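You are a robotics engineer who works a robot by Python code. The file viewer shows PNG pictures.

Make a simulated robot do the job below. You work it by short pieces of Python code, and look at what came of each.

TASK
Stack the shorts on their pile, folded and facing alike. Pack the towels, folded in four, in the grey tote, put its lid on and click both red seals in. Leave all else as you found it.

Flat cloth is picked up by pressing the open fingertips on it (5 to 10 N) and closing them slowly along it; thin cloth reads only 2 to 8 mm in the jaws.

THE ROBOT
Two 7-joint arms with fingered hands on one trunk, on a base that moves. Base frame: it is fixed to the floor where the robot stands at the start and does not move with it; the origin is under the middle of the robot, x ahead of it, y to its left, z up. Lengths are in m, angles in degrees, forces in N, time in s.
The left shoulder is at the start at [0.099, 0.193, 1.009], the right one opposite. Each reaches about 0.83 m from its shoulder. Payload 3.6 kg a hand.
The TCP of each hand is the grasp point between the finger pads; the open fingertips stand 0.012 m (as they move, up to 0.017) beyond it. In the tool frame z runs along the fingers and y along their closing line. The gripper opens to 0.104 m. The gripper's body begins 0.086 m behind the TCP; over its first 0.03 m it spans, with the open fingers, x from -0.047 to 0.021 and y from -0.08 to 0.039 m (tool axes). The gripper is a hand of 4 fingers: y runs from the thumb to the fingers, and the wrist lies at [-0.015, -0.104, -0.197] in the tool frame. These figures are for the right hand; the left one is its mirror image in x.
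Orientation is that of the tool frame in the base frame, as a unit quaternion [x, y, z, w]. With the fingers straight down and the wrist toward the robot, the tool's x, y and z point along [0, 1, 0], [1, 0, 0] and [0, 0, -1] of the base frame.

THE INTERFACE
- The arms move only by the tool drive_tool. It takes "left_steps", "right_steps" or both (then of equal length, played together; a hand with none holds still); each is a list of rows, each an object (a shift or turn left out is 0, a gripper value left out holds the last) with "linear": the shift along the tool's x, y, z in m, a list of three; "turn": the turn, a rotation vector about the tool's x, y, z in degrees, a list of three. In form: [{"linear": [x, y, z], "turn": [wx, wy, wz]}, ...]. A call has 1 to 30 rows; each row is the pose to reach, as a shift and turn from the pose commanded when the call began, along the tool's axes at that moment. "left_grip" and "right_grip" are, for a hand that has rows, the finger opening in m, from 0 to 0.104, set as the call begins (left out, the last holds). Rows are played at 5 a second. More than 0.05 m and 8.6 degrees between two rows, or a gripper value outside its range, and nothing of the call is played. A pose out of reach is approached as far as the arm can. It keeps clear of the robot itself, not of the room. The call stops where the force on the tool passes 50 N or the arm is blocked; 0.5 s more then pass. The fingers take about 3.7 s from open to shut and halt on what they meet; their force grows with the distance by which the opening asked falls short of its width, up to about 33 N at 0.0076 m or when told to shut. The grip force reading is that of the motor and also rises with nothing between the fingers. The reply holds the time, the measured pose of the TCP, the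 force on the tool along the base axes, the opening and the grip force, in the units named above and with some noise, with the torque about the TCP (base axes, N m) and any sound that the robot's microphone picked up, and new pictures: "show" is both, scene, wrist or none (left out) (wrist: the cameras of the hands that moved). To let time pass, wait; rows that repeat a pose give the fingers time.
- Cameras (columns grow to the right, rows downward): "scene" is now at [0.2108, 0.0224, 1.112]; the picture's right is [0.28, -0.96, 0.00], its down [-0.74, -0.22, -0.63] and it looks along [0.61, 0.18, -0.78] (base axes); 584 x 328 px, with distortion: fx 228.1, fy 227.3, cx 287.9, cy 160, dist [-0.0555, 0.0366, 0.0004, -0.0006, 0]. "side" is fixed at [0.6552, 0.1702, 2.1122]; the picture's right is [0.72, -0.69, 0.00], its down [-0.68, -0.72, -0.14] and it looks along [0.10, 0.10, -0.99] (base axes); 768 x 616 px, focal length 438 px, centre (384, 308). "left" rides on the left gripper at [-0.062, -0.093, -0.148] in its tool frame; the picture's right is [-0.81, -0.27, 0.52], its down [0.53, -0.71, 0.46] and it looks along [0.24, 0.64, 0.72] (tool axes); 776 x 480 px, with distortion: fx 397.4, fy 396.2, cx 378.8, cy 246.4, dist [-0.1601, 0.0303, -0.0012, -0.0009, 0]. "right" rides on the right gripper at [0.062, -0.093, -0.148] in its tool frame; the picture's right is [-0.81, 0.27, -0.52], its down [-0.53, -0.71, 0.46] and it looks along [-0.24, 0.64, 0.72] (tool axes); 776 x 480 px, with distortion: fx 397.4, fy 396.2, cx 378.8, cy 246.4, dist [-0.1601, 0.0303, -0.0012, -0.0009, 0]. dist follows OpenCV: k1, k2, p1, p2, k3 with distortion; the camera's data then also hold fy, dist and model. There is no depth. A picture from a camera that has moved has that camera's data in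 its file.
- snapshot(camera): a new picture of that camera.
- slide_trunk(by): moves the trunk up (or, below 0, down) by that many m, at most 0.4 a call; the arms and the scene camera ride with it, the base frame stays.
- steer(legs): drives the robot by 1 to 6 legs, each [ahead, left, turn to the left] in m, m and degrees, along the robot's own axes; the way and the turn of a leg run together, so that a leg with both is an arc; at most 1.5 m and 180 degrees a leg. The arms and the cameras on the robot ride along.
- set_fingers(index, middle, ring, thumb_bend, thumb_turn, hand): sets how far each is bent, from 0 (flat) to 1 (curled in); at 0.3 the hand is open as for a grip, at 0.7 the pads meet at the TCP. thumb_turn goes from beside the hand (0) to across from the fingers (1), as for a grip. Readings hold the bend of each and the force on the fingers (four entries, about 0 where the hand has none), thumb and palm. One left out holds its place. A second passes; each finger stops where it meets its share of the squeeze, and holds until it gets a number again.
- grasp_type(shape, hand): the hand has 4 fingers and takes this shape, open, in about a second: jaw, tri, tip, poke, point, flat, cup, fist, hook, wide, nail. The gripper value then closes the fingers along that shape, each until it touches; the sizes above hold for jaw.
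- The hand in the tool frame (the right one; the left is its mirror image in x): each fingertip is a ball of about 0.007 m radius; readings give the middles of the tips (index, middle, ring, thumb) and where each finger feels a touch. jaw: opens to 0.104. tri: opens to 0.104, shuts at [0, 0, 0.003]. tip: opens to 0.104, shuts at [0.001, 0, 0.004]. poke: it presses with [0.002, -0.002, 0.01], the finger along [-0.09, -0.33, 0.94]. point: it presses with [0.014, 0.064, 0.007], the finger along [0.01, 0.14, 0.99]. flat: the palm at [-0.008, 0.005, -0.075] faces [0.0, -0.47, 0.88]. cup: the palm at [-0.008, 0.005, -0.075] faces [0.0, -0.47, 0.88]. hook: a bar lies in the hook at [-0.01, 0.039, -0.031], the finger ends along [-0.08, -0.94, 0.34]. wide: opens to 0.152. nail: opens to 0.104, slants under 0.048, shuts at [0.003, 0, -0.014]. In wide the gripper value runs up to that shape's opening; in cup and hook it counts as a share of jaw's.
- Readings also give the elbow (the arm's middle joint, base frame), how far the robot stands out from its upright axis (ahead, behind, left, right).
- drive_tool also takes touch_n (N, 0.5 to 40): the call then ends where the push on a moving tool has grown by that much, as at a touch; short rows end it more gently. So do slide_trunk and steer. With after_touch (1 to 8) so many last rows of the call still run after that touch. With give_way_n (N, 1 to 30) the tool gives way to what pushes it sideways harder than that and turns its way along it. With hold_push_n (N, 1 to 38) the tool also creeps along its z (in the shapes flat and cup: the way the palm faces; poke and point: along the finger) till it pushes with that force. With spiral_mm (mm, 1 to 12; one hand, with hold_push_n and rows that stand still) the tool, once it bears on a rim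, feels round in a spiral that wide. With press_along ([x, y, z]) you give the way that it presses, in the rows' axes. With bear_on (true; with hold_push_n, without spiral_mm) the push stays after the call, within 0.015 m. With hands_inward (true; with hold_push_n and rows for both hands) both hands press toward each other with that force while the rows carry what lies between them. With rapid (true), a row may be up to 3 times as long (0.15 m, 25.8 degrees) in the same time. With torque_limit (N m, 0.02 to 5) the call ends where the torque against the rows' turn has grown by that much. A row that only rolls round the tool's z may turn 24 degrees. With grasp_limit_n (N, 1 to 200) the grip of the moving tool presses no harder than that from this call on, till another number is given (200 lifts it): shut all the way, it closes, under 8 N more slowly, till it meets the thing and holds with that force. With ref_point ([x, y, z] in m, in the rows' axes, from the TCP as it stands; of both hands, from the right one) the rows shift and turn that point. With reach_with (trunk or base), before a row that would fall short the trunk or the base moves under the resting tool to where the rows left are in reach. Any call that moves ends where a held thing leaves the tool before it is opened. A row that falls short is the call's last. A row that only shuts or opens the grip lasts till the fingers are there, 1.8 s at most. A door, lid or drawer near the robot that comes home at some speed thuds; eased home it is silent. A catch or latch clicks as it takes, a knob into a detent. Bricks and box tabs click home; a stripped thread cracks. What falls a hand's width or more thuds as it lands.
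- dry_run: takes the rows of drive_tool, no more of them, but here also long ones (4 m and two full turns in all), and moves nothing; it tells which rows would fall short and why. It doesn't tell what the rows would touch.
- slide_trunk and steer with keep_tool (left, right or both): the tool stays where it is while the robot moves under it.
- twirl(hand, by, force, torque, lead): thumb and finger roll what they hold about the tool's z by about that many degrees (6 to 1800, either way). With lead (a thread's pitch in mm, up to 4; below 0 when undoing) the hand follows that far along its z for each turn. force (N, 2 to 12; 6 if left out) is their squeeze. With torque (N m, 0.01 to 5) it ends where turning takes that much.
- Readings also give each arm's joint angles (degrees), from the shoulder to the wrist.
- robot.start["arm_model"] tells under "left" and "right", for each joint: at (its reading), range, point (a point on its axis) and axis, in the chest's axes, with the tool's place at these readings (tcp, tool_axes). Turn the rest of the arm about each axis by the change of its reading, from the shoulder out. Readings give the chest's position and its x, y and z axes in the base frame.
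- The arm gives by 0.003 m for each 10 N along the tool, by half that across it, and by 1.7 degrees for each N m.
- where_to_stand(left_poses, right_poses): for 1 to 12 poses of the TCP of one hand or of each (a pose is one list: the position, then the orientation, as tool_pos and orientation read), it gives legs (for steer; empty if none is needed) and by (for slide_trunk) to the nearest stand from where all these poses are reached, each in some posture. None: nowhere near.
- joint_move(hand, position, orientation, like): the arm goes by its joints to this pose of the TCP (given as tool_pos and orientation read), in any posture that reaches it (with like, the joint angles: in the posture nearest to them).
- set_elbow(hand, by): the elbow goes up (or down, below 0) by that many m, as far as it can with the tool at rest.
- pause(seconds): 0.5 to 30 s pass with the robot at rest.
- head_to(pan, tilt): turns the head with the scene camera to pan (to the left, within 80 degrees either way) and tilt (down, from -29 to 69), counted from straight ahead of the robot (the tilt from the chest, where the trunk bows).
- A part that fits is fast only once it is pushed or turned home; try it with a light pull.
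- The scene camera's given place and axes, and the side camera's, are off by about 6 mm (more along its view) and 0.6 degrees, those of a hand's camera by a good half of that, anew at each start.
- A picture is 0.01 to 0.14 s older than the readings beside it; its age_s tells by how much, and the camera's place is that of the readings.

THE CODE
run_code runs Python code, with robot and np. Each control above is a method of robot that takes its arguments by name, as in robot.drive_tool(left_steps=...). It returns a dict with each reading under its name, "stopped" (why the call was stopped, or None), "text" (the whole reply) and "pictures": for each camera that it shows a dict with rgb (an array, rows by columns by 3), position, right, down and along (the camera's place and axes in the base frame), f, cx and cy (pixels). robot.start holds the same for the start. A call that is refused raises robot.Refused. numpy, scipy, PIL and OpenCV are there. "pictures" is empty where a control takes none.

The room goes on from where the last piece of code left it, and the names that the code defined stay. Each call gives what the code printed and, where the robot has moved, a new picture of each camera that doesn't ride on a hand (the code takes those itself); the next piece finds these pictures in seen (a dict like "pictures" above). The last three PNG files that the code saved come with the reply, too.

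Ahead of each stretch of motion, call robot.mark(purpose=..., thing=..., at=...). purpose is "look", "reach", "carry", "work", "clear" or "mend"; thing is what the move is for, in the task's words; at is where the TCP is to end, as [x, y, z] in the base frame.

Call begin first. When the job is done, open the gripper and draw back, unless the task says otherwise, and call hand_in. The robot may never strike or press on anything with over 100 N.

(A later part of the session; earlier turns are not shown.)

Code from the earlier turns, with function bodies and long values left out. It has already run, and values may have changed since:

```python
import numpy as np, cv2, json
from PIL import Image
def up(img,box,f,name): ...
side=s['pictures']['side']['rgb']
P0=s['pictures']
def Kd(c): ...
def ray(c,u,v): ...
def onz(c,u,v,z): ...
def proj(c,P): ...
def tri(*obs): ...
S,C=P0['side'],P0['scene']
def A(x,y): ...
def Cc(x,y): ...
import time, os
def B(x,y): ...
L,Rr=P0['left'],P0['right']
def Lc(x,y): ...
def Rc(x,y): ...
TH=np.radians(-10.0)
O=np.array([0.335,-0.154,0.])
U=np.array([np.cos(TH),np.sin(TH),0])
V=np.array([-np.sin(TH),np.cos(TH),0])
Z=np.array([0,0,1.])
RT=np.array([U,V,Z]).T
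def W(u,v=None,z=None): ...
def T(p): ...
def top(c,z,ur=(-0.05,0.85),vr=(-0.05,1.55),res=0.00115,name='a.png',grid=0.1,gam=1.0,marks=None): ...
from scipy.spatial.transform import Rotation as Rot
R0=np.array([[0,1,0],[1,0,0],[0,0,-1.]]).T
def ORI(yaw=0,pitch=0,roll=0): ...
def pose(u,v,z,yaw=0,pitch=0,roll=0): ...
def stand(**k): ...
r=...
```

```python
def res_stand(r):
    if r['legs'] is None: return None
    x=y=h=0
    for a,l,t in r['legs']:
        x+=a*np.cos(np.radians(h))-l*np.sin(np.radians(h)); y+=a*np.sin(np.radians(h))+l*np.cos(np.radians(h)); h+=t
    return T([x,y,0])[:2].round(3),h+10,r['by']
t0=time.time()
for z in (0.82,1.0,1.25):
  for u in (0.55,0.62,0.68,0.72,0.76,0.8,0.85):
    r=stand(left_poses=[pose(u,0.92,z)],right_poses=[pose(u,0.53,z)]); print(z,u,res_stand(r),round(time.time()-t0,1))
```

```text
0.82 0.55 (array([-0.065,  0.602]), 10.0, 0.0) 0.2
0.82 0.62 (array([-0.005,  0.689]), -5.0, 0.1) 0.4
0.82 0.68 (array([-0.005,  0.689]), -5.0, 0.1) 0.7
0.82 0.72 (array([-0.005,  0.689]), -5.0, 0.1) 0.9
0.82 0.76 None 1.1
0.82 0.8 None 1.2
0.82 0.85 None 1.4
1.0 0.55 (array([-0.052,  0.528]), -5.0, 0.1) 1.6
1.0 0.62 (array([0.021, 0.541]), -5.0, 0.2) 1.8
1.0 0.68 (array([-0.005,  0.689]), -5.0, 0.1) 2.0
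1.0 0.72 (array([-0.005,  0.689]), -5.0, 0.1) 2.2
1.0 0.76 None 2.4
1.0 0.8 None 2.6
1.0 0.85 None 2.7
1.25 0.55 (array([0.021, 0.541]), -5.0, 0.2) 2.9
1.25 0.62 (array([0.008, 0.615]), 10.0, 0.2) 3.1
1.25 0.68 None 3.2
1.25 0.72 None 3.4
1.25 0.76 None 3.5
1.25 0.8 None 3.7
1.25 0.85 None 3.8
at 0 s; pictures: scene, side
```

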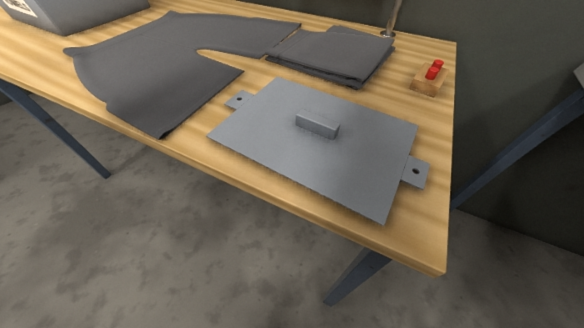

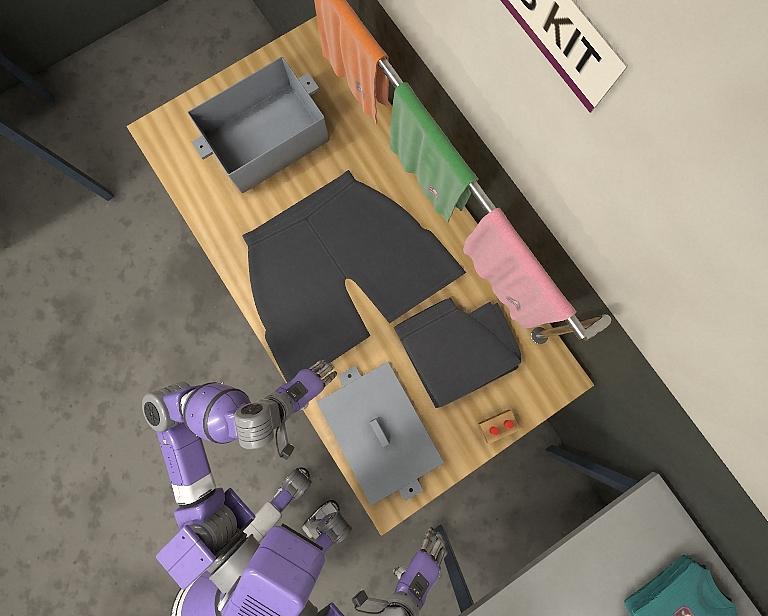

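```python
def D(x,y): return (S,100+x/3.4-.35,330+y/3.4-.35)
for z in (0.0,0.1,0.2,0.3,0.4,0.5,0.6,0.7,0.8,0.9):
    print(z,[onz(*D(*p),z)[:2].round(3).tolist() for p in [(670,520),(805,670),(690,480),(790,595),(560,640),(500,690),(450,800)]])
up((255*(side/255.)**0.8).astype('u1'),(200,440,400,616),6,'a.png')
```

```text
0.0 [[0.016, 0.081], [0.019, -0.186], [0.07, 0.101], [0.068, -0.102], [-0.193, 0.068], [-0.293, 0.076], [-0.43, 0.018]]
0.1 [[0.046, 0.085], [0.049, -0.169], [0.098, 0.104], [0.096, -0.089], [-0.153, 0.073], [-0.248, 0.08], [-0.379, 0.025]]
0.2 [[0.076, 0.089], [0.079, -0.152], [0.126, 0.107], [0.124, -0.076], [-0.113, 0.078], [-0.203, 0.085], [-0.328, 0.032]]
0.3 [[0.107, 0.093], [0.109, -0.135], [0.153, 0.11], [0.152, -0.064], [-0.073, 0.082], [-0.158, 0.089], [-0.276, 0.039]]
0.4 [[0.137, 0.098], [0.139, -0.119], [0.181, 0.114], [0.18, -0.051], [-0.033, 0.087], [-0.113, 0.093], [-0.225, 0.047]]
0.5 [[0.167, 0.102], [0.169, -0.102], [0.209, 0.117], [0.207, -0.038], [0.007, 0.092], [-0.068, 0.098], [-0.173, 0.054]]
0.6 [[0.198, 0.106], [0.2, -0.085], [0.236, 0.12], [0.235, -0.025], [0.048, 0.097], [-0.024, 0.102], [-0.122, 0.061]]
0.7 [[0.228, 0.11], [0.23, -0.068], [0.264, 0.124], [0.263, -0.012], [0.088, 0.102], [0.021, 0.107], [-0.071, 0.068]]
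0.8 [[0.258, 0.115], [0.26, -0.051], [0.292, 0.127], [0.291, 0.001], [0.128, 0.107], [0.066, 0.111], [-0.019, 0.076]]
0.9 [[0.288, 0.119], [0.29, -0.034], [0.32, 0.13], [0.318, 0.014], [0.168, 0.111], [0.111, 0.116], [0.032, 0.083]]
at 0 s; pictures: a.png
```

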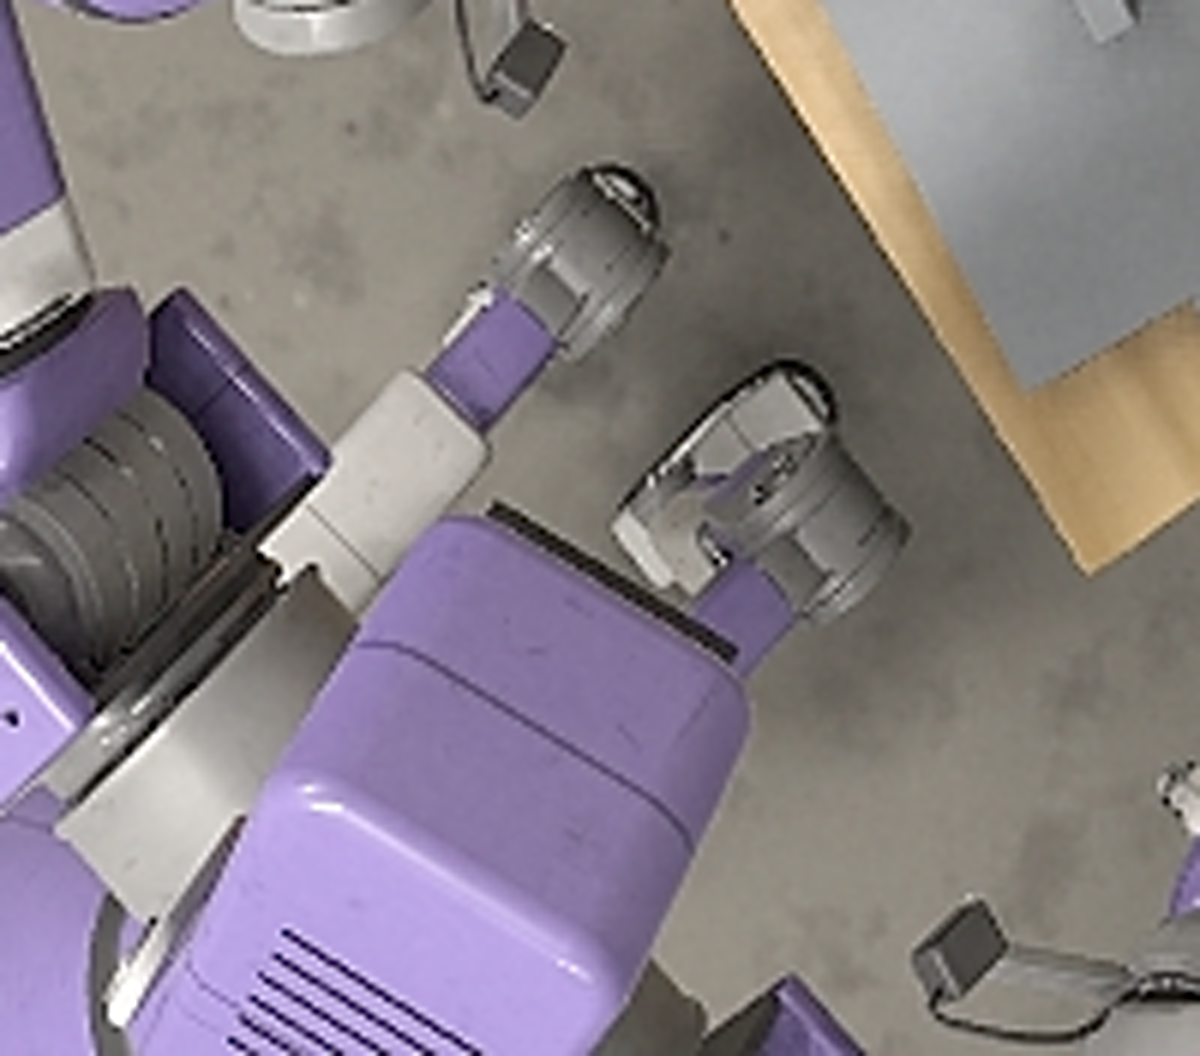

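```python
from scipy.optimize import least_squares
AM=robot.start['arm_model']
def rotm(a,t):
    x,y,z=a;c=np.cos(t);s_=np.sin(t);C_=1-c
    return np.array([[c+x*x*C_,x*y*C_-z*s_,x*z*C_+y*s_],[y*x*C_+z*s_,c+y*y*C_,y*z*C_-x*s_],[z*x*C_-y*s_,z*y*C_+x*s_,c+z*z*C_]])
class Arm:
    def __init__(s_,m):
        s_.at=np.radians(m['at']);s_.rng=np.radians(m['range']);s_.pt=np.array(m['point']);a=np.array(m['axis']);s_.ax=a/np.linalg.norm(a,axis=1)[:,None]
        s_.tcp=np.array(m['tcp']);s_.R=Rot.from_matrix(np.array(m['tool_axes']).T).as_matrix()
    def fk(s_,q):
        R=np.eye(3);t=np.zeros(3);pts=[];axs=[]
        for i in range(7):
            p=R@s_.pt[i]+t;a=R@s_.ax[i];pts.append(p);axs.append(a)
            Ri=rotm(a,q[i]-s_.at[i]);R=Ri@R;t=Ri@(t-p)+p
        return R@s_.tcp+t,R@s_.R,np.array(pts),np.array(axs)
    def ik(s_,p,R,q0,it=60,marg=3):
        q=q0.copy();lo=s_.rng[:,0]+np.radians(marg);hi=s_.rng[:,1]-np.radians(marg);mid=(lo+hi)/2;half=(hi-lo)/2
        for k in range(it):
            P,Q,pts,axs=s_.fk(q)
            e=np.r_[p-P,0.25*Rot.from_matrix(R@Q.T).as_rotvec()]
            J=np.vstack([np.cross(axs,P-pts).T,0.25*axs.T])
            if np.linalg.norm(e)<3e-4 and k>3: break
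            w=np.ones(7)
            for _ in range(3):
                Jw=J*w;Ji=Jw.T@np.linalg.inv(Jw@Jw.T+2e-4*np.eye(6))
                x=(q-mid)/half;g=-0.05*np.sign(x)*np.abs(x)**6*w
                dq=Ji@e*1.0+(g-Ji@(Jw@g) if k<it//2 else 0)
                bad=((q+dq<lo)&(dq<0))|((q+dq>hi)&(dq>0))
                if not (bad&(w>0)).any(): break
                w[bad]=0
            n=np.abs(dq).max()
            if n>0.3:dq*=0.3/n
            q=np.clip(q+dq,lo,hi)
        P,Q,pts,axs=s_.fk(q)
        return q,np.linalg.norm(p-P),np.degrees(np.linalg.norm(Rot.from_matrix(R@Q.T).as_rotvec())),pts
ARM={h:Arm(AM[h]) for h in('left','right')}
for h in ARM:
    P,Q,pts,axs=ARM[h].fk(ARM[h].at); print(h,[((x-P)@Q).round(3).tolist() for x in pts[4:]],(axs[6]@Q).round(3), np.linalg.norm(pts[3]-pts[1]),np.linalg.norm(pts[5]-pts[3]))
def chest(u,v,hd=0,x=0.0834,z=1.0207,tilt=37.5):
    Rh=RT@Rot.from_euler('z',hd,degrees=True).as_matrix()
    return W(u,v,0)+Rh@np.array([x,0,z]),Rh@Rot.from_euler('y',tilt,degrees=True).as_matrix()
def follow(h,poses,ch,q0=None,verbose=True):
    a=ARM[h];q=a.at.copy() if q0 is None else np.radians(q0);out=[]
    for ps in poses:
        p=ch[1].T@(W(ps[:3])-ch[0]);R=ch[1].T@ORI(*ps[3:])
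        q,ep,er,pts=a.ik(p,R,q);el=T(ch[1]@pts[3]+ch[0]);out.append((ep,er,q.copy(),el))
        if verbose: print(h[0],np.round(ps,3).tolist(),'err %.3f %.1f'%(ep,er),np.degrees(q).round().astype(int).tolist(),'elbow',el.round(2))
    return out
ch=chest(-0.2,0.73)
follow('right',[(u,0.52,z,0,0,0) for u,z in[(0.2,1.03),(0.1,0.9),(0.04,0.81),(0.1,0.95),(0.3,1.08),(0.45,1.0),(0.55,0.9),(0.6,0.82)]],ch);
ch=chest(-0.2,0.73,0,0.07,1.17,25)
follow('right',[(u,0.52,z,0,0,0) for u,z in[(0.2,1.03),(0.1,0.9),(0.04,0.81),(0.1,0.95),(0.3,1.08),(0.45,1.0),(0.55,0.9),(0.6,0.82)]],ch);
```

```text
left [[0.156, -0.197, -0.098], [0.015, -0.104, -0.197], [0.015, -0.071, -0.153]] [ 0.    -0.602 -0.799] 0.3133651065450651 0.28946587018161574
right [[-0.195, -0.128, -0.125], [-0.015, -0.104, -0.197], [-0.015, -0.071, -0.153]] [-0.     0.602  0.799] 0.3133436452203874 0.28945612793651476
r [0.2, 0.52, 1.03, 0.0, 0.0, 0.0] err 0.000 0.0 [154, 67, -66, 133, -83, 104, -114] elbow [0.03 0.26 1.09]
r [0.1, 0.52, 0.9, 0.0, 0.0, 0.0] err 0.096 17.8 [153, 76, -80, 133, -76, 97, -123] elbow [-0.01  0.24  1.06]
r [0.04, 0.52, 0.81, 0.0, 0.0, 0.0] err 0.139 27.9 [136, 105, -95, 133, -79, 69, -159] elbow [-0.15  0.23  1.  ]
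r [0.1, 0.52, 0.95, 0.0, 0.0, 0.0] err 0.078 13.5 [160, 72, -73, 133, -70, 104, -117] elbow [-0.    0.25  1.08]
r [0.3, 0.52, 1.08, 0.0, 0.0, 0.0] err 0.000 0.0 [157, 55, -74, 108, -91, 101, -128] elbow [0.07 0.3  1.12]
r [0.45, 0.52, 1.0, 0.0, 0.0, 0.0] err 0.000 0.0 [144, 43, -80, 84, -104, 84, -140] elbow [0.13 0.34 1.08]
r [0.55, 0.52, 0.9, 0.0, 0.0, 0.0] err 0.000 0.0 [134, 31, -84, 57, -108, 68, -151] elbow [0.18 0.4  1.04]
r [0.6, 0.52, 0.82, 0.0, 0.0, 0.0] err 0.000 0.0 [127, 16, -83, 27, -104, 56, -167] elbow [0.21 0.48 1.01]
r [0.2, 0.52, 1.03, 0.0, 0.0, 0.0] err 0.049 10.0 [132, 69, -88, 130, -97, 85, -120] elbow [0.02 0.26 1.2 ]
r [0.1, 0.52, 0.9, 0.0, 0.0, 0.0] err 0.109 21.5 [112, 83, -103, 130, -108, 58, -132] elbow [-0.04  0.23  1.15]
r [0.04, 0.52, 0.81, 0.0, 0.0, 0.0] err 0.089 25.6 [110, 109, -137, 130, -108, 12, -167] elbow [-0.2   0.24  1.15]
r [0.1, 0.52, 0.95, 0.0, 0.0, 0.0] err 0.163 28.4 [110, 109, -137, 130, -110, -1, -168] elbow [-0.2   0.24  1.15]
r [0.3, 0.52, 1.08, 0.0, 0.0, 0.0] err 0.338 29.4 [110, 109, -137, 130, -106, -1, -168] elbow [-0.2   0.24  1.15]
r [0.45, 0.52, 1.0, 0.0, 0.0, 0.0] err 0.394 29.1 [110, 109, -137, 130, -107, -1, -168] elbow [-0.2   0.24  1.15]
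r [0.55, 0.52, 0.9, 0.0, 0.0, 0.0] err 0.000 0.0 [123, 25, -126, 54, -85, 36, -144] elbow [0.18 0.43 1.19]
r [0.6, 0.52, 0.82, 0.0, 0.0, 0.0] err 0.017 4.2 [105, 14, -112, 26, -90, 33, -155] elbow [0.19 0.49 1.1 ]
at 0 s; pictures: none, as the robot has not moved
```

```python
ST=dict(robot.start); LAST=dict(robot.start)
def upd(r):
    global LAST
    LAST=r
    for k,v in r.items():
        if k not in('pictures',): ST[k]=v
    return r
def cur(h): return np.array(ST[h+'_tool_pos'],float),Rot.from_quat(ST[h+'_orientation']).as_matrix()
def base_T():
    x,y,hd=ST['robot x, y, heading'];p=T([x,y,0]);return np.array([p[0],p[1],hd+10])
def torows(h,PR,ref=None):
    p0,R0_=cur(h) if ref is None else ref
    return [dict(linear=[float(x) for x in R0_.T@(p-p0)],turn=[float(x) for x in np.degrees(Rot.from_matrix(R0_.T@R).as_rotvec())]) for p,R in PR]
def PRof(ps):
    ps=list(ps)+[0]*(6-len(ps)); return W(ps[:3]),ORI(*ps[3:6])
def virt(PR,st):
    b=base_T();dR=Rot.from_euler('z',b[2]-st[2],degrees=True).as_matrix()
    return [(W(b[0],b[1],0)+dR@(p-W(st[0],st[1],0)),dR@R) for p,R in PR]
def dry(st=None,**hands):
    k={}
    for h,pl in hands.items():
        PR=[PRof(p) for p in pl]
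        if st is not None: PR=virt(PR,st)
        k[h+'_steps']=torows(h,PR)
    return robot.dry_run(**k)
for su in (-0.2,-0.3):
  for yaw in (0,45,80):
    r=dry((su,0.73,0),right=[(0.1,0.54,0.95,yaw),(0.03,0.54,0.81,yaw),(0.08,0.54,0.93,yaw),(0.3,0.54,1.05,yaw*0.7),(0.5,0.54,0.95,yaw*.5),(0.6,0.54,0.83,yaw*.3,15)],
          left=[(0.16,0.9,0.95,-yaw),(0.125,0.9,0.81,-yaw),(0.16,0.9,0.9,-yaw),(0.3,0.9,0.98,-yaw*.7),(0.44,0.9,0.92,-yaw*.5),(0.5,0.9,0.83,-yaw*.3,15)])
    print(su,yaw,r['text'],'\n')
```

```text
-0.2 0 left hand would fall short: row 1, 2, 3, 4 (row 1: joint 4 at its end (1 is at the shoulder); short by 0.037 m and 0.0 degrees; another posture of the arm reaches the last pose; with reach_with the robot looks for a place from which the rows are in reach)
right hand would fall short: row 1, 2, 3, 4 (row 1: joint 4 at its end (1 is at the shoulder); short by 0.075 m and 0.0 degrees; another posture of the arm reaches the last pose; with reach_with the robot looks for a place from which the rows are in reach)
left fingertips at the last pose, as now bent (base frame): [[0.758, 0.166, 0.842], [0.759, 0.183, 0.841], [0.759, 0.2, 0.846], [0.645, 0.171, 0.813]]
right fingertips at the last pose, as now bent (base frame): [[0.86, -0.182, 0.842], [0.862, -0.199, 0.842], [0.861, -0.216, 0.846], [0.747, -0.189, 0.813]] 

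-0.2 45 left hand would fall short: row 2, 3 (row 2: joint 4 at its end (1 is at the shoulder); short by 0.133 m and 0.0 degrees; another posture of the arm reaches the last pose; with reach_with the robot looks for a place from which the rows are in reach)
right hand would fall short: row 1, 2, 3, 4 (row 1: joint 4 at its end (1 is at the shoulder); short by 0.055 m and 17.0 degrees; another posture of the arm reaches the last pose; with reach_with the robot looks for a place from which the rows are in reach)
left fingertips at the last pose, as now bent (base frame): [[0.755, 0.153, 0.842], [0.761, 0.169, 0.841], [0.764, 0.186, 0.846], [0.647, 0.185, 0.813]]
right fingertips at the last pose, as now bent (base frame): [[0.857, -0.169, 0.842], [0.863, -0.185, 0.842], [0.866, -0.202, 0.846], [0.749, -0.202, 0.813]] 

-0.2 80 left hand would fall short: row 2 (row 2: joint 4 at its end (1 is at the shoulder); short by 0.012 m and 0.0 degrees; another posture of the arm reaches the last pose; with reach_with the robot looks for a place from which the rows are in reach)
right hand would fall short: row 1, 2, 3, 4, 5, 6 (row 1: joint 6, 7 at its end (1 is at the shoulder); short by 0.003 m and 2.0 degrees; another posture of the arm reaches the last pose; with reach_with the robot looks for a place from which the rows are in reach)
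left fingertips at the last pose, as now bent (base frame): [[0.751, 0.144, 0.842], [0.759, 0.159, 0.841], [0.766, 0.174, 0.846], [0.65, 0.194, 0.813]]
right fingertips at the last pose, as now bent (base frame): [[0.853, -0.16, 0.842], [0.861, -0.175, 0.842], [0.867, -0.191, 0.846], [0.752, -0.212, 0.813]] 

-0.3 0 left hand would fall short: row 2, 3 (row 2: joint 4 at its end (1 is at the shoulder); short by 0.053 m and 0.0 degrees; another posture of the arm reaches the last pose; with reach_with the robot looks for a place from which the rows are in reach)
right hand would fall short: row 2, 3, 5, 6 (row 2: joint 4 at its end (1 is at the shoulder); short by 0.155 m and 0.0 degrees; no clear posture reaches the last pose from here; it does with the base 0.1 m ahead and 0.0 to the left; with reach_with the robot looks for a place from which the rows are in reach)
left fingertips at the last pose, as now bent (base frame): [[0.858, 0.167, 0.842], [0.859, 0.184, 0.841], [0.859, 0.201, 0.846], [0.745, 0.172, 0.813]]
right fingertips at the last pose, as now bent (base frame): [[0.96, -0.182, 0.842], [0.962, -0.199, 0.842], [0.961, -0.216, 0.846], [0.847, -0.188, 0.813]] 

-0.3 45 right hand would fall short: row 2, 3, 5, 6 (row 2: joint 4 at its end (1 is at the shoulder); short by 0.091 m and 0.0 degrees; no clear posture reaches the last pose from here; it does with the base 0.1 m ahead and 0.0 to the left and the trunk moved by -0.15; with reach_with the robot looks for a place from which the rows are in reach)
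left fingertips at the last pose, as now bent (base frame): [[0.855, 0.154, 0.842], [0.861, 0.17, 0.841], [0.864, 0.186, 0.846], [0.747, 0.185, 0.813]]
right fingertips at the last pose, as now bent (base frame): [[0.957, -0.169, 0.842], [0.963, -0.185, 0.842], [0.966, -0.202, 0.846], [0.849, -0.202, 0.813]] 

-0.3 80 right hand would fall short: row 1, 2, 3, 4, 5, 6 (row 1: joint 6, 7 at its end (1 is at the shoulder); short by 0.02 m and 19.0 degrees; no clear posture reaches the last pose from here; it does with the base 0.1 m ahead and 0.0 to the left and the trunk moved by -0.15; with reach_with the robot looks for a place from which the rows are in reach)
left fingertips at the last pose, as now bent (base frame): [[0.851, 0.144, 0.842], [0.859, 0.159, 0.841], [0.866, 0.175, 0.846], [0.75, 0.195, 0.813]]
right fingertips at the last pose, as now bent (base frame): [[0.953, -0.159, 0.842], [0.961, -0.174, 0.842], [0.967, -0.19, 0.846], [0.852, -0.211, 0.813]]
at 0 s; pictures: scene, side
```

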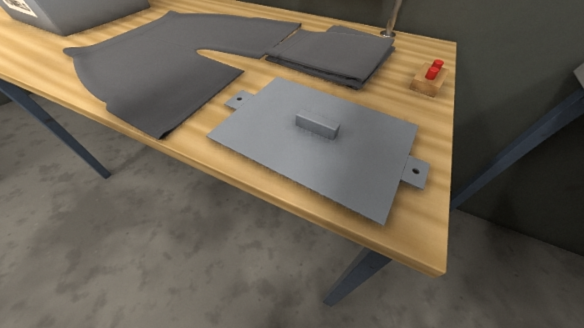

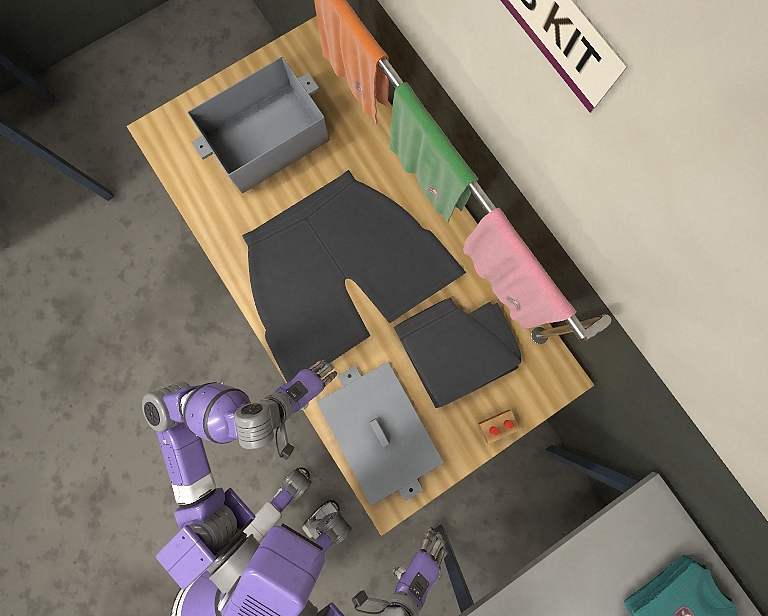

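```python
def brief(r,hands=('left','right')):
    print('t',r.get('clock'),'stopped:',r.get('stopped'))
    for h in hands:
        p,R=cur(h);print(h,'T',T(p).round(4),'F',(np.array(ST[h+'_wrist_force'])@RT).round(1),'w',ST[h+'_gripper_width'],'gf',ST[h+'_finger_force'],'q',np.round(ST[h+'_joint angles']).astype(int).tolist(),'ff',ST[h+'_finger forces'])
    ex=[l for l in r['text'].split('\n') if not any(l.startswith(k) for k in('left_','right_','clock','trunk travel','robot x','stands','chest','head pan'))]
    if ex: print('   ',' | '.join(ex))
robot.mark(purpose='reach',thing='shorts',at=[float(x) for x in W(0.12,0.9,0.81)])
r=upd(robot.slide_trunk(by=0.15)); print(r['text'])
```

```text
clock: 2.3
left_tool_pos: [0.5066, 0.258, 1.1896]
left_orientation: [0.706, 0.708, -0.001, 0.002]
left_wrist_force: [0.0, 0.2, 0.1]
left_ft_torque: [-0.02, 0.0, -0.03]
left_gripper_width: 0.1037
left_finger_force: 0.1
left_shape: jaw
left_bend: [0.3, 0.3, 0.3, 0.3, 0.97]
left_finger forces: [0.0, 0.0, 0.0, 0.1, 0.0, 0.1]
left_fingertips: [[-0.0059, 0.0574, 0.0023], [0.0101, 0.0585, 0.0043], [0.028, 0.0596, -0.0001], [0.0001, -0.0594, 0.002]]
left_joint angles: [117.7, 51.2, -39.5, 105.2, 71.0, -112.6, 39.8]
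left_elbow: [0.284, 0.424, 1.169]
right_tool_pos: [0.4191, -0.174, 1.1802]
right_orientation: [0.708, 0.706, 0.001, -0.001]
right_wrist_force: [-0.1, 0.5, -0.1]
right_ft_torque: [-0.06, -0.04, -0.04]
right_gripper_width: 0.1037
right_finger_force: 0.1
right_shape: jaw
right_bend: [0.3, 0.3, 0.3, 0.3, 0.97]
right_finger forces: [0.1, 0.0, 0.0, 0.1, 0.0, 0.0]
right_fingertips: [[0.006, 0.058, 0.0034], [-0.0111, 0.0591, 0.0045], [-0.0279, 0.0595, 0.0006], [0.0007, -0.0588, 0.0019]]
right_joint angles: [128.0, 50.4, -48.7, 125.0, -94.6, 115.0, -112.8]
right_elbow: [0.284, -0.419, 1.204]
trunk travel left (down, up): [-0.386, 0.15]
robot x, y, heading: [0.0025, -0.002, 0.3]
stands out: [0.58, 0.26, 0.5, 0.49]
chest position: [0.0559, 0.0, 1.1624]
chest axes: [[0.8719, 0.0, -0.4897], [0.0, 1.0, 0.0], [0.4897, 0.0, 0.8719]]
head pan, tilt: [16.3, 50.8]
at 2 s; pictures: scene, side
```

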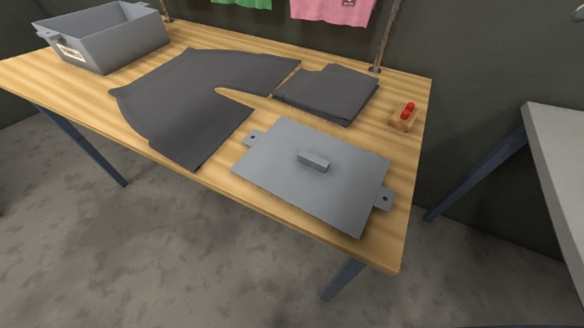

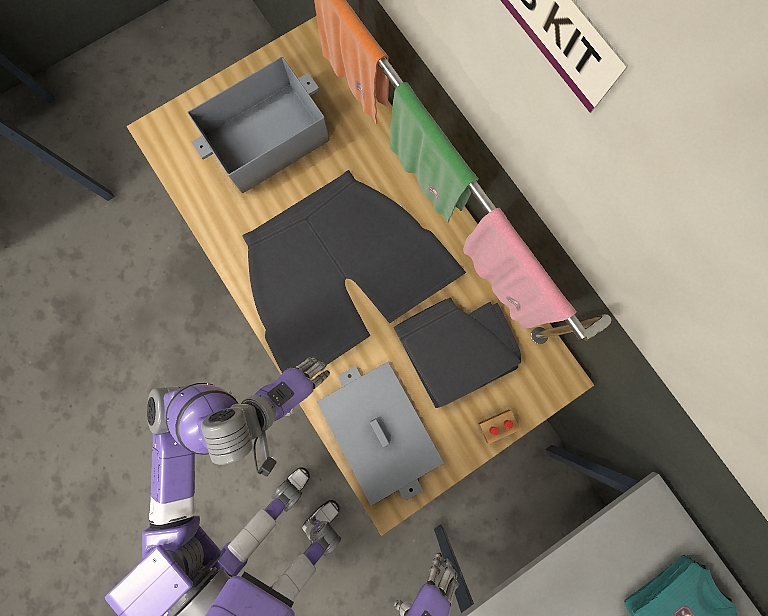

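```python
print(ST['clock'], base_T())
P1=dict(seen)
print({a:b for a,b in seen['scene'].items() if a!='rgb'})
up(seen['scene']['rgb'],(0,0,460,230),3,'a.png')
up((255*(seen['side']['rgb']/255.)**0.8).astype('u1'),(170,440,370,616),6,'b.png')
```

```text
2.3 [-0.3538431   0.09195276 10.3       ]
{'position': array([0.1758, 0.0224, 1.2604]), 'right': array([ 0.2808, -0.9598,  0.    ]), 'down': array([-0.7441, -0.2177, -0.6316]), 'along': array([ 0.6062,  0.1773, -0.7753]), 'f': 228.1, 'cx': 287.9, 'cy': 160.0, 'fy': 227.3, 'dist': array([-0.0555,  0.0366,  0.0004, -0.0006,  0.    ]), 'model': 'radial', 'age_s': 0.033}
at 2 s; pictures: a.png, b.png
```

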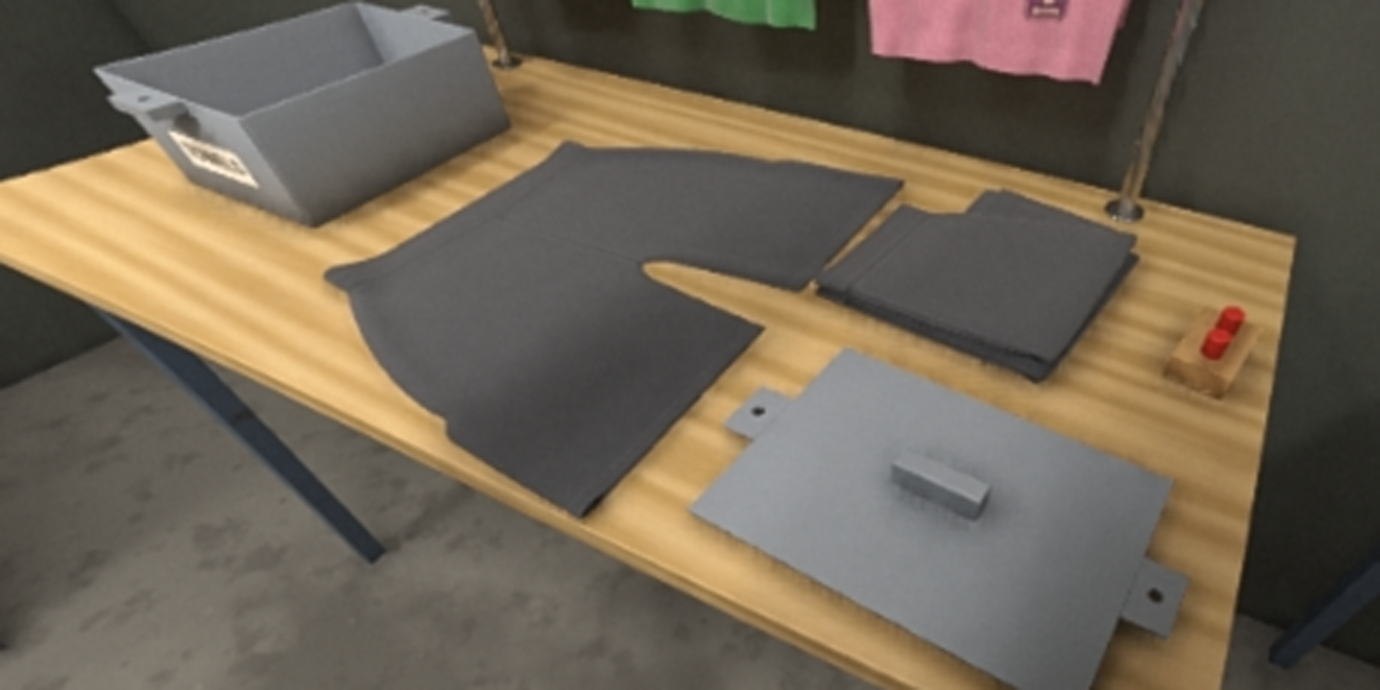

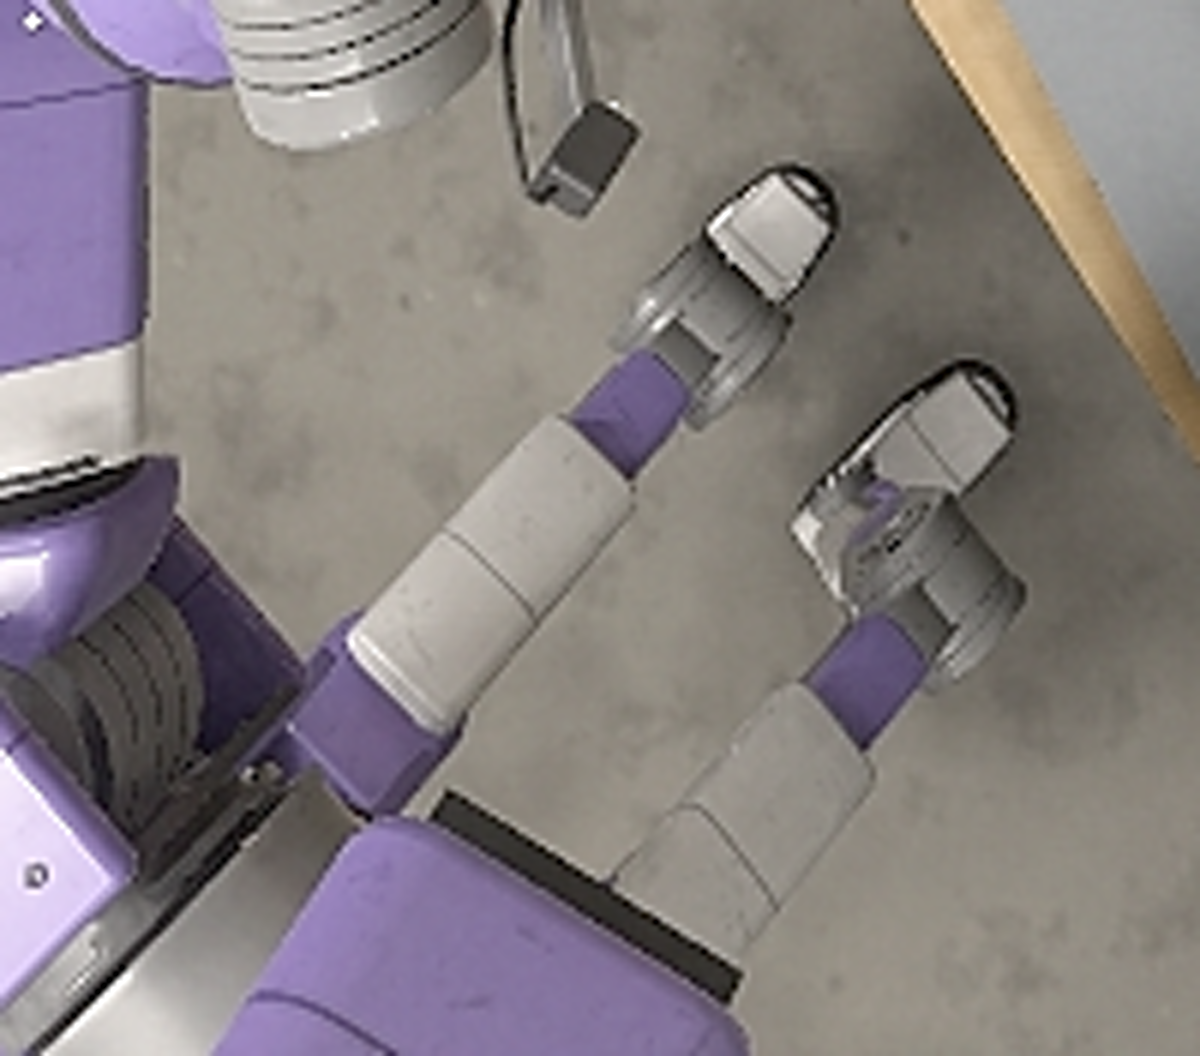

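```python
def E(x,y): return (P1['side'],170+x/6-.4,440+y/6-.4)
for z in (0.45,0.5,0.55,0.6): print(z,[onz(*E(*p),z)[:2].round(3).tolist() for p in [(705,325),(935,580),(750,270),(985,540)]])
for z in (0.7,0.8,0.9): print(z,[onz(*E(*p),z)[:2].round(3).tolist() for p in [(400,680),(330,770)]])
import re
def sh(r):
    return ' || '.join(re.sub(r'; with reach_with.*','',l)[:190] for l in r['text'].split('\n') if 'fingertips' not in l)
for su,sv in ((-0.15,0.73),(-0.2,0.73),(-0.25,0.73),(-0.2,0.8)):
  for yaw in (0,30,60):
    r=dry((su,sv,0),right=[(0.12,0.54,1.0,yaw),(0.03,0.54,0.81,yaw),(0.08,0.54,0.93,yaw),(0.3,0.54,1.05,yaw*0.7),(0.5,0.54,0.95,yaw*.5),(0.6,0.54,0.83,yaw*.3,15)],
          left=[(0.18,0.9,1.0,-yaw),(0.125,0.9,0.81,-yaw),(0.16,0.9,0.9,-yaw),(0.3,0.9,0.98,-yaw*.7),(0.44,0.9,0.92,-yaw*.5),(0.5,0.9,0.83,-yaw*.3,15)])
    print(su,sv,yaw,sh(r),'\n')
```

```text
0.45 [[0.101, 0.095], [0.104, -0.107], [0.142, 0.1], [0.141, -0.111]]
0.5 [[0.118, 0.097], [0.121, -0.098], [0.157, 0.102], [0.156, -0.102]]
0.55 [[0.135, 0.099], [0.137, -0.09], [0.173, 0.104], [0.172, -0.094]]
0.6 [[0.151, 0.102], [0.154, -0.082], [0.188, 0.106], [0.187, -0.085]]
0.7 [[-0.039, 0.085], [-0.092, 0.077]]
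0.8 [[0.01, 0.091], [-0.039, 0.084]]
0.9 [[0.059, 0.097], [0.014, 0.09]]
-0.15 0.73 0 left hand would fall short: row 1, 2, 3, 4 (row 1: joint 4 at its end (1 is at the shoulder); short by 0.095 m and 0.0 degrees; another posture of the arm reaches the last pose || right hand would fall short: row 1, 2, 3, 4 (row 1: joint 4 at its end (1 is at the shoulder); short by 0.143 m and 0.0 degrees; another posture of the arm reaches the last pose 

-0.15 0.73 30 left hand would fall short: row 1, 2, 3, 4 (row 1: joint 4 at its end (1 is at the shoulder); short by 0.075 m and 8.0 degrees; another posture of the arm reaches the last pose || right hand would fall short: row 1, 2, 3, 4 (row 1: joint 4 at its end (1 is at the shoulder); short by 0.137 m and 18.0 degrees; another posture of the arm reaches the last pose 

-0.15 0.73 60 left hand would fall short: row 1, 2, 3, 4 (row 1: joint 4 at its end (1 is at the shoulder); short by 0.013 m and 2.0 degrees; another posture of the arm reaches the last pose || right hand would fall short: row 1, 2, 3, 4, 5 (row 1: joint 4 at its end (1 is at the shoulder); short by 0.118 m and 30.0 degrees; another posture of the arm reaches the last pose 

-0.2 0.73 0 left hand would fall short: row 1, 2, 3, 4 (row 1: joint 4 at its end (1 is at the shoulder); short by 0.047 m and 0.0 degrees; another posture of the arm reaches the last pose || right hand would fall short: row 1, 2, 3, 4 (row 1: joint 4 at its end (1 is at the shoulder); short by 0.109 m and 0.0 degrees; another posture of the arm reaches the last pose 

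-0.2 0.73 30 left hand would fall short: row 1, 2, 3, 4 (row 1: joint 4 at its end (1 is at the shoulder); short by 0.014 m and 1.0 degrees; another posture of the arm reaches the last pose || right hand would fall short: row 1, 2, 3, 4, 6 (row 1: joint 4 at its end (1 is at the shoulder); short by 0.098 m and 14.0 degrees; the last pose is in reach with the trunk moved by -0.15 m 

-0.2 0.73 60 right hand would fall short: row 1, 2, 3, 4, 5, 6 (row 1: joint 4, 7 at its end (1 is at the shoulder); short by 0.035 m and 10.0 degrees; the last pose is in reach with the trunk moved by - 

-0.25 0.73 0 left hand would fall short: row 2, 3 (row 2: joint 4 at its end (1 is at the shoulder); short by 0.149 m and 0.0 degrees; another posture of the arm reaches the last pose || right hand would fall short: row 1, 2, 3, 4, 6 (row 1: joint 4 at its end (1 is at the shoulder); short by 0.071 m and 0.0 degrees; the last pose is in reach with the trunk moved by -0.15 m 

-0.25 0.73 30 right hand would fall short: row 1, 2, 3, 4, 5, 6 (row 1: joint 4 at its end (1 is at the shoulder); short by 0.038 m and 6.0 degrees; the last pose is in reach with the trunk moved by -0.2  

-0.25 0.73 60 right hand would fall short: row 1, 2, 3, 4, 5, 6 (row 1: joint 7 at its end (1 is at the shoulder); short by 0.031 m and 10.0 degrees; the last pose is in reach with the trunk moved by -0.2 

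-0.2 0.8 0 left hand would fall short: row 1, 2, 3, 4 (row 1: joint 4 at its end (1 is at the shoulder); short by 0.044 m and 0.0 degrees; another posture of the arm reaches the last pose || right hand would fall short: row 1, 2, 3, 4, 6 (row 1: joint 4 at its end (1 is at the shoulder); short by 0.112 m and 0.0 degrees; the last pose is in reach with the trunk moved by -0.15 m 

-0.2 0.8 30 left hand would fall short: row 1, 2, 3, 4 (row 1: joint 4 at its end (1 is at the shoulder); short by 0.024 m and 2.0 degrees; another posture of the arm reaches the last pose || right hand would fall short: row 1, 2, 3, 4, 6 (row 1: joint 4 at its end (1 is at the shoulder); short by 0.087 m and 12.0 degrees; the last pose is in reach with the trunk moved by -0.05 m 

-0.2 0.8 60 right hand would fall short: row 1, 2, 3, 4, 5, 6 (row 1: joint 7 at its end (1 is at the shoulder); short by 0.068 m and 18.0 degrees; the last pose is in reach with the trunk moved by -0.1
at 2 s; pictures: scene, side
```

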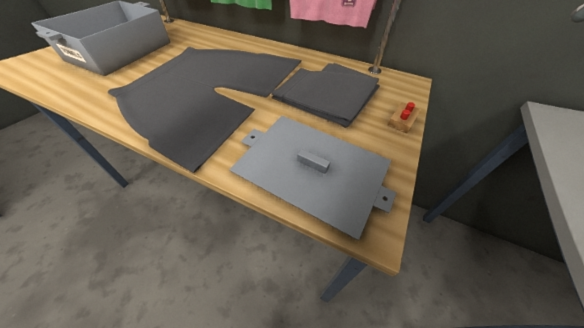

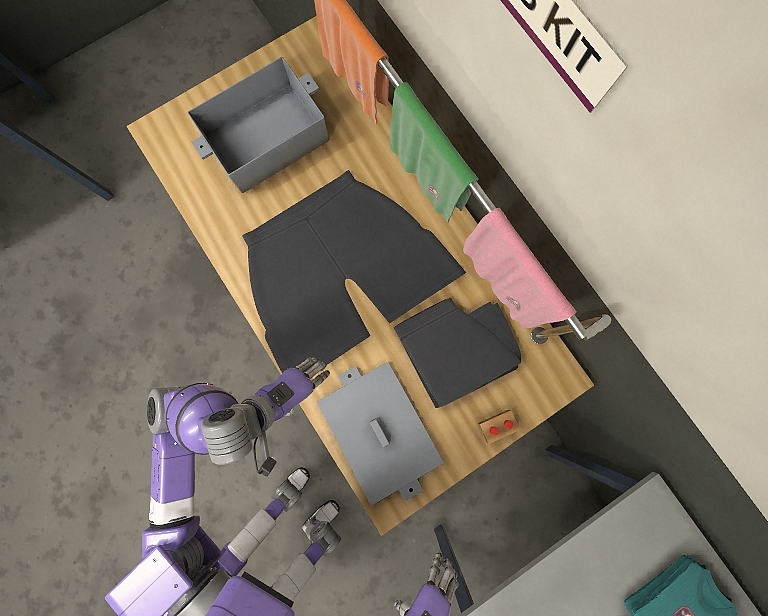

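```python
def ik2(a,p,R,q0,wq=0.002,marg=2,wc=0.002):
    lo=a.rng[:,0]+np.radians(marg);hi=a.rng[:,1]-np.radians(marg);mid=(lo+hi)/2;half=(hi-lo)/2
    def f(q):
        P,Q,pts,axs=a.fk(q)
        return np.r_[P-p,0.25*Rot.from_matrix(Q@R.T).as_rotvec(),wq*(q-q0),wc*((q-mid)/half)**5]
    def jac(q):
        P,Q,pts,axs=a.fk(q)
        return np.vstack([np.cross(axs,P-pts).T,0.25*axs.T,wq*np.eye(7),np.diag(wc*5*((q-mid)/half)**4/half)])
    r=least_squares(f,np.clip(q0,lo+1e-4,hi-1e-4),jac,bounds=(lo,hi),max_nfev=40)
    P,Q,pts,axs=a.fk(r.x)
    return r.x,np.linalg.norm(p-P),np.degrees(np.linalg.norm(Rot.from_matrix(R@Q.T).as_rotvec())),pts
def chestby(u,v,hd=0,by=0.15):
    k=by/0.15
    return chest(u,v,hd,0.0834+k*(0.0559-0.0834),1.0207+k*(1.1624-1.0207),37.5+k*(29.3-37.5))
def follow(h,poses,ch,q0=None,verbose=True):
    a=ARM[h];q=np.radians(ST[h+'_joint angles'] if q0 is None else q0);out=[]
    for ps in poses:
        P,R=PRof(ps) if not isinstance(ps[0],np.ndarray) else ps
        p=ch[1].T@(P-ch[0]);R=ch[1].T@R
        q,ep,er,pts=ik2(a,p,R,q);el=T(ch[1]@pts[3]+ch[0]);out.append((ep,er,np.degrees(q),el))
        if verbose: print(h[0],np.round(ps,3).tolist() if not isinstance(ps[0],np.ndarray) else T(P).round(3),'err %.3f %.1f'%(ep,er),np.degrees(q).round().astype(int).tolist(),'elbow',el.round(2),'sw %.3f'%np.linalg.norm(pts[5]-pts[1]))
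    return out
b=base_T()
for h in ARM:
    P,Q,pts,axs=ARM[h].fk(np.radians(ST[h+'_joint angles']));ch=chestby(*b);print(ch[1]@P+ch[0],ST[h+'_tool_pos'])
for su in (-0.3,-0.36):
  for yaw in (0,30,60,90):
    ch=chestby(su,0.73);print(su,yaw)
    follow('right',[(0.1,0.54,1.0,yaw/2),(0.03,0.54,0.81,yaw),(0.08,0.54,0.93,yaw),(0.2,0.54,1.05,yaw)],ch)
    follow('left',[(0.18,0.9,1.0,-yaw/2),(0.12,0.9,0.81,-yaw),(0.2,0.9,0.97,-yaw)],ch)
```

```text
[0.50773669 0.2587743  1.18938037] [0.5066, 0.258, 1.1896]
[ 0.42223243 -0.17355995  1.18054539] [0.4191, -0.174, 1.1802]
-0.3 0
r [0.1, 0.54, 1.0, 0.0] err 0.014 2.8 [110, 67, -67, 142, -113, 91, -109] elbow [-0.08  0.26  1.14] sw 0.252
r [0.03, 0.54, 0.81, 0.0] err 0.035 3.8 [58, 69, -66, 142, -162, 74, -104] elbow [-0.15  0.26  1.04] sw 0.252
r [0.08, 0.54, 0.93, 0.0] err 0.029 5.4 [87, 67, -59, 142, -127, 88, -111] elbow [-0.1   0.26  1.09] sw 0.252
r [0.2, 0.54, 1.05, 0.0] err 0.000 0.0 [111, 57, -60, 124, -115, 94, -121] elbow [-0.03  0.29  1.14] sw 0.336
l [0.18, 0.9, 1.0, 0.0] err 0.000 0.0 [99, 55, -57, 130, 57, -96, 64] elbow [-0.03  1.16  1.1 ] sw 0.306
l [0.12, 0.9, 0.81, 0.0] err 0.000 0.0 [73, 61, -73, 135, 22, -78, 76] elbow [-0.1   1.18  1.03] sw 0.283
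l [0.2, 0.9, 0.97, 0.0] err 0.000 0.0 [99, 55, -63, 127, 53, -89, 64] elbow [-0.03  1.16  1.1 ] sw 0.323
-0.3 30
r [0.1, 0.54, 1.0, 15.0] err 0.008 1.6 [105, 74, -63, 142, -109, 79, -127] elbow [-0.11  0.25  1.14] sw 0.252
r [0.03, 0.54, 0.81, 30.0] err 0.012 1.7 [74, 82, -84, 142, -153, 44, -130] elbow [-0.17  0.23  1.1 ] sw 0.252
r [0.08, 0.54, 0.93, 30.0] err 0.010 2.0 [95, 81, -71, 142, -114, 59, -145] elbow [-0.15  0.23  1.13] sw 0.252
r [0.2, 0.54, 1.05, 30.0] err 0.000 0.0 [115, 64, -66, 117, -97, 75, -156] elbow [-0.06  0.27  1.15] sw 0.362
l [0.18, 0.9, 1.0, -15.0] err 0.000 0.0 [94, 58, -50, 129, 62, -87, 46] elbow [-0.05  1.17  1.09] sw 0.313
l [0.12, 0.9, 0.81, -30.0] err 0.000 0.0 [68, 67, -64, 131, 39, -54, 38] elbow [-0.13  1.2   1.05] sw 0.304
l [0.2, 0.9, 0.97, -30.0] err 0.000 0.0 [92, 60, -55, 121, 68, -73, 26] elbow [-0.06  1.18  1.09] sw 0.347
-0.3 60
r [0.1, 0.54, 1.0, 30.0] err 0.000 0.0 [104, 78, -62, 141, -102, 69, -145] elbow [-0.14  0.24  1.14] sw 0.256
r [0.03, 0.54, 0.81, 60.0] err 0.003 0.8 [136, 78, -145, 137, -125, 26, -170] elbow [-0.14  0.24  1.15] sw 0.275
r [0.08, 0.54, 0.93, 60.0] err 0.018 5.3 [163, 73, -145, 140, -101, 38, -170] elbow [-0.13  0.24  1.21] sw 0.261
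r [0.2, 0.54, 1.05, 60.0] err 0.037 13.0 [123, 62, -75, 119, -90, 70, -170] elbow [-0.06  0.27  1.17] sw 0.354
l [0.18, 0.9, 1.0, -30.0] err 0.000 0.0 [90, 59, -46, 125, 71, -81, 28] elbow [-0.06  1.18  1.08] sw 0.330
l [0.12, 0.9, 0.81, -60.0] err 0.000 0.0 [67, 66, -58, 121, 73, -49, -14] elbow [-0.12  1.2   1.04] sw 0.348
l [0.2, 0.9, 0.97, -60.0] err 0.000 0.0 [91, 57, -51, 109, 90, -73, -15] elbow [-0.05  1.17  1.08] sw 0.395
-0.3 90
r [0.1, 0.54, 1.0, 45.0] err 0.000 0.0 [101, 79, -60, 136, -91, 64, -167] elbow [-0.14  0.24  1.14] sw 0.279
r [0.03, 0.54, 0.81, 90.0] err 0.049 12.3 [133, 61, -145, 137, -135, 26, -170] elbow [-0.06  0.27  1.17] sw 0.274
r [0.08, 0.54, 0.93, 90.0] err 0.068 18.4 [158, 55, -145, 142, -111, 31, -170] elbow [-0.06  0.29  1.25] sw 0.252
r [0.2, 0.54, 1.05, 90.0] err 0.093 30.6 [168, 50, -142, 130, -102, 27, -170] elbow [-0.07  0.31  1.3 ] sw 0.308
l [0.18, 0.9, 1.0, -45.0] err 0.000 0.0 [88, 58, -42, 120, 80, -79, 8] elbow [-0.06  1.18  1.08] sw 0.352
l [0.12, 0.9, 0.81, -90.0] err 0.000 0.0 [65, 57, -48, 109, 92, -69, -55] elbow [-0.1   1.17  1.01] sw 0.398
l [0.2, 0.9, 0.97, -90.0] err 0.000 0.0 [92, 49, -48, 95, 102, -88, -49] elbow [-0.02  1.14  1.07] sw 0.449
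-0.36 0
r [0.1, 0.54, 1.0, 0.0] err 0.000 0.0 [107, 63, -66, 135, -119, 89, -113] elbow [-0.12  0.27  1.13] sw 0.286
r [0.03, 0.54, 0.81, 0.0] err 0.000 0.0 [79, 68, -84, 141, -161, 74, -98] elbow [-0.17  0.26  1.06] sw 0.258
r [0.08, 0.54, 0.93, 0.0] err 0.000 0.0 [99, 67, -73, 139, -132, 83, -108] elbow [-0.14  0.26  1.11] sw 0.264
r [0.2, 0.54, 1.05, 0.0] err 0.000 0.0 [118, 52, -70, 110, -115, 87, -126] elbow [-0.07  0.31  1.16] sw 0.394
l [0.18, 0.9, 1.0, 0.0] err 0.000 0.0 [99, 49, -57, 117, 54, -93, 56] elbow [-0.07  1.14  1.09] sw 0.365
l [0.12, 0.9, 0.81, 0.0] err 0.000 0.0 [75, 55, -68, 124, 27, -75, 69] elbow [-0.13  1.16  1.02] sw 0.335
l [0.2, 0.9, 0.97, 0.0] err 0.000 0.0 [99, 48, -61, 112, 51, -87, 56] elbow [-0.07  1.14  1.09] sw 0.383
-0.36 30
r [0.1, 0.54, 1.0, 15.0] err 0.000 0.0 [104, 67, -62, 133, -113, 79, -131] elbow [-0.14  0.26  1.13] sw 0.296
r [0.03, 0.54, 0.81, 30.0] err 0.000 0.0 [77, 76, -79, 135, -144, 47, -135] elbow [-0.21  0.24  1.09] sw 0.282
r [0.08, 0.54, 0.93, 30.0] err 0.000 0.0 [96, 74, -70, 133, -115, 60, -147] elbow [-0.18  0.25  1.12] sw 0.292
r [0.2, 0.54, 1.05, 30.0] err 0.000 0.0 [115, 56, -67, 103, -99, 74, -163] elbow [-0.09  0.3   1.15] sw 0.419
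l [0.18, 0.9, 1.0, -15.0] err 0.000 0.0 [96, 51, -51, 115, 60, -85, 39] elbow [-0.08  1.15  1.08] sw 0.373
l [0.12, 0.9, 0.81, -30.0] err 0.000 0.0 [72, 60, -62, 119, 47, -54, 29] elbow [-0.16  1.18  1.03] sw 0.357
l [0.2, 0.9, 0.97, -30.0] err 0.000 0.0 [95, 52, -55, 107, 68, -73, 18] elbow [-0.09  1.15  1.08] sw 0.406
-0.36 60
r [0.1, 0.54, 1.0, 30.0] err 0.000 0.0 [102, 70, -61, 129, -104, 71, -151] elbow [-0.16  0.25  1.13] sw 0.313
r [0.03, 0.54, 0.81, 60.0] err 0.005 1.7 [138, 67, -145, 127, -117, 20, -170] elbow [-0.15  0.26  1.17] sw 0.320
r [0.08, 0.54, 0.93, 60.0] err 0.021 7.3 [160, 63, -145, 130, -98, 30, -170] elbow [-0.15  0.27  1.24] sw 0.307
r [0.2, 0.54, 1.05, 60.0] err 0.043 16.9 [141, 57, -101, 111, -90, 55, -170] elbow [-0.1   0.29  1.22] sw 0.388
l [0.18, 0.9, 1.0, -30.0] err 0.000 0.0 [93, 51, -47, 111, 69, -81, 20] elbow [-0.09  1.15  1.08] sw 0.389
l [0.12, 0.9, 0.81, -60.0] err 0.000 0.0 [70, 57, -53, 108, 77, -55, -22] elbow [-0.15  1.17  1.02] sw 0.402
l [0.2, 0.9, 0.97, -60.0] err 0.000 0.0 [94, 48, -50, 94, 88, -76, -22] elbow [-0.07  1.14  1.07] sw 0.454
-0.36 90
r [0.1, 0.54, 1.0, 45.0] err 0.003 1.0 [122, 72, -84, 124, -91, 60, -170] elbow [-0.16  0.25  1.16] sw 0.333
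r [0.03, 0.54, 0.81, 90.0] err 0.049 14.8 [134, 56, -145, 129, -132, 19, -170] elbow [-0.1   0.29  1.18] sw 0.313
r [0.08, 0.54, 0.93, 90.0] err 0.069 21.7 [157, 52, -145, 134, -113, 26, -170] elbow [-0.11  0.3   1.26] sw 0.289
r [0.2, 0.54, 1.05, 90.0] err 0.087 34.2 [168, 45, -145, 122, -103, 20, -170] elbow [-0.11  0.33  1.31] sw 0.344
l [0.18, 0.9, 1.0, -45.0] err 0.000 0.0 [91, 50, -44, 105, 78, -80, 0] elbow [-0.09  1.15  1.07] sw 0.410
l [0.12, 0.9, 0.81, -90.0] err 0.000 0.0 [71, 48, -47, 94, 92, -75, -60] elbow [-0.12  1.14  1.  ] sw 0.453
l [0.2, 0.9, 0.97, -90.0] err 0.000 0.0 [98, 40, -50, 76, 99, -91, -57] elbow [-0.04  1.1   1.08] sw 0.508
at 2 s; pictures: none, as the robot has not moved
```

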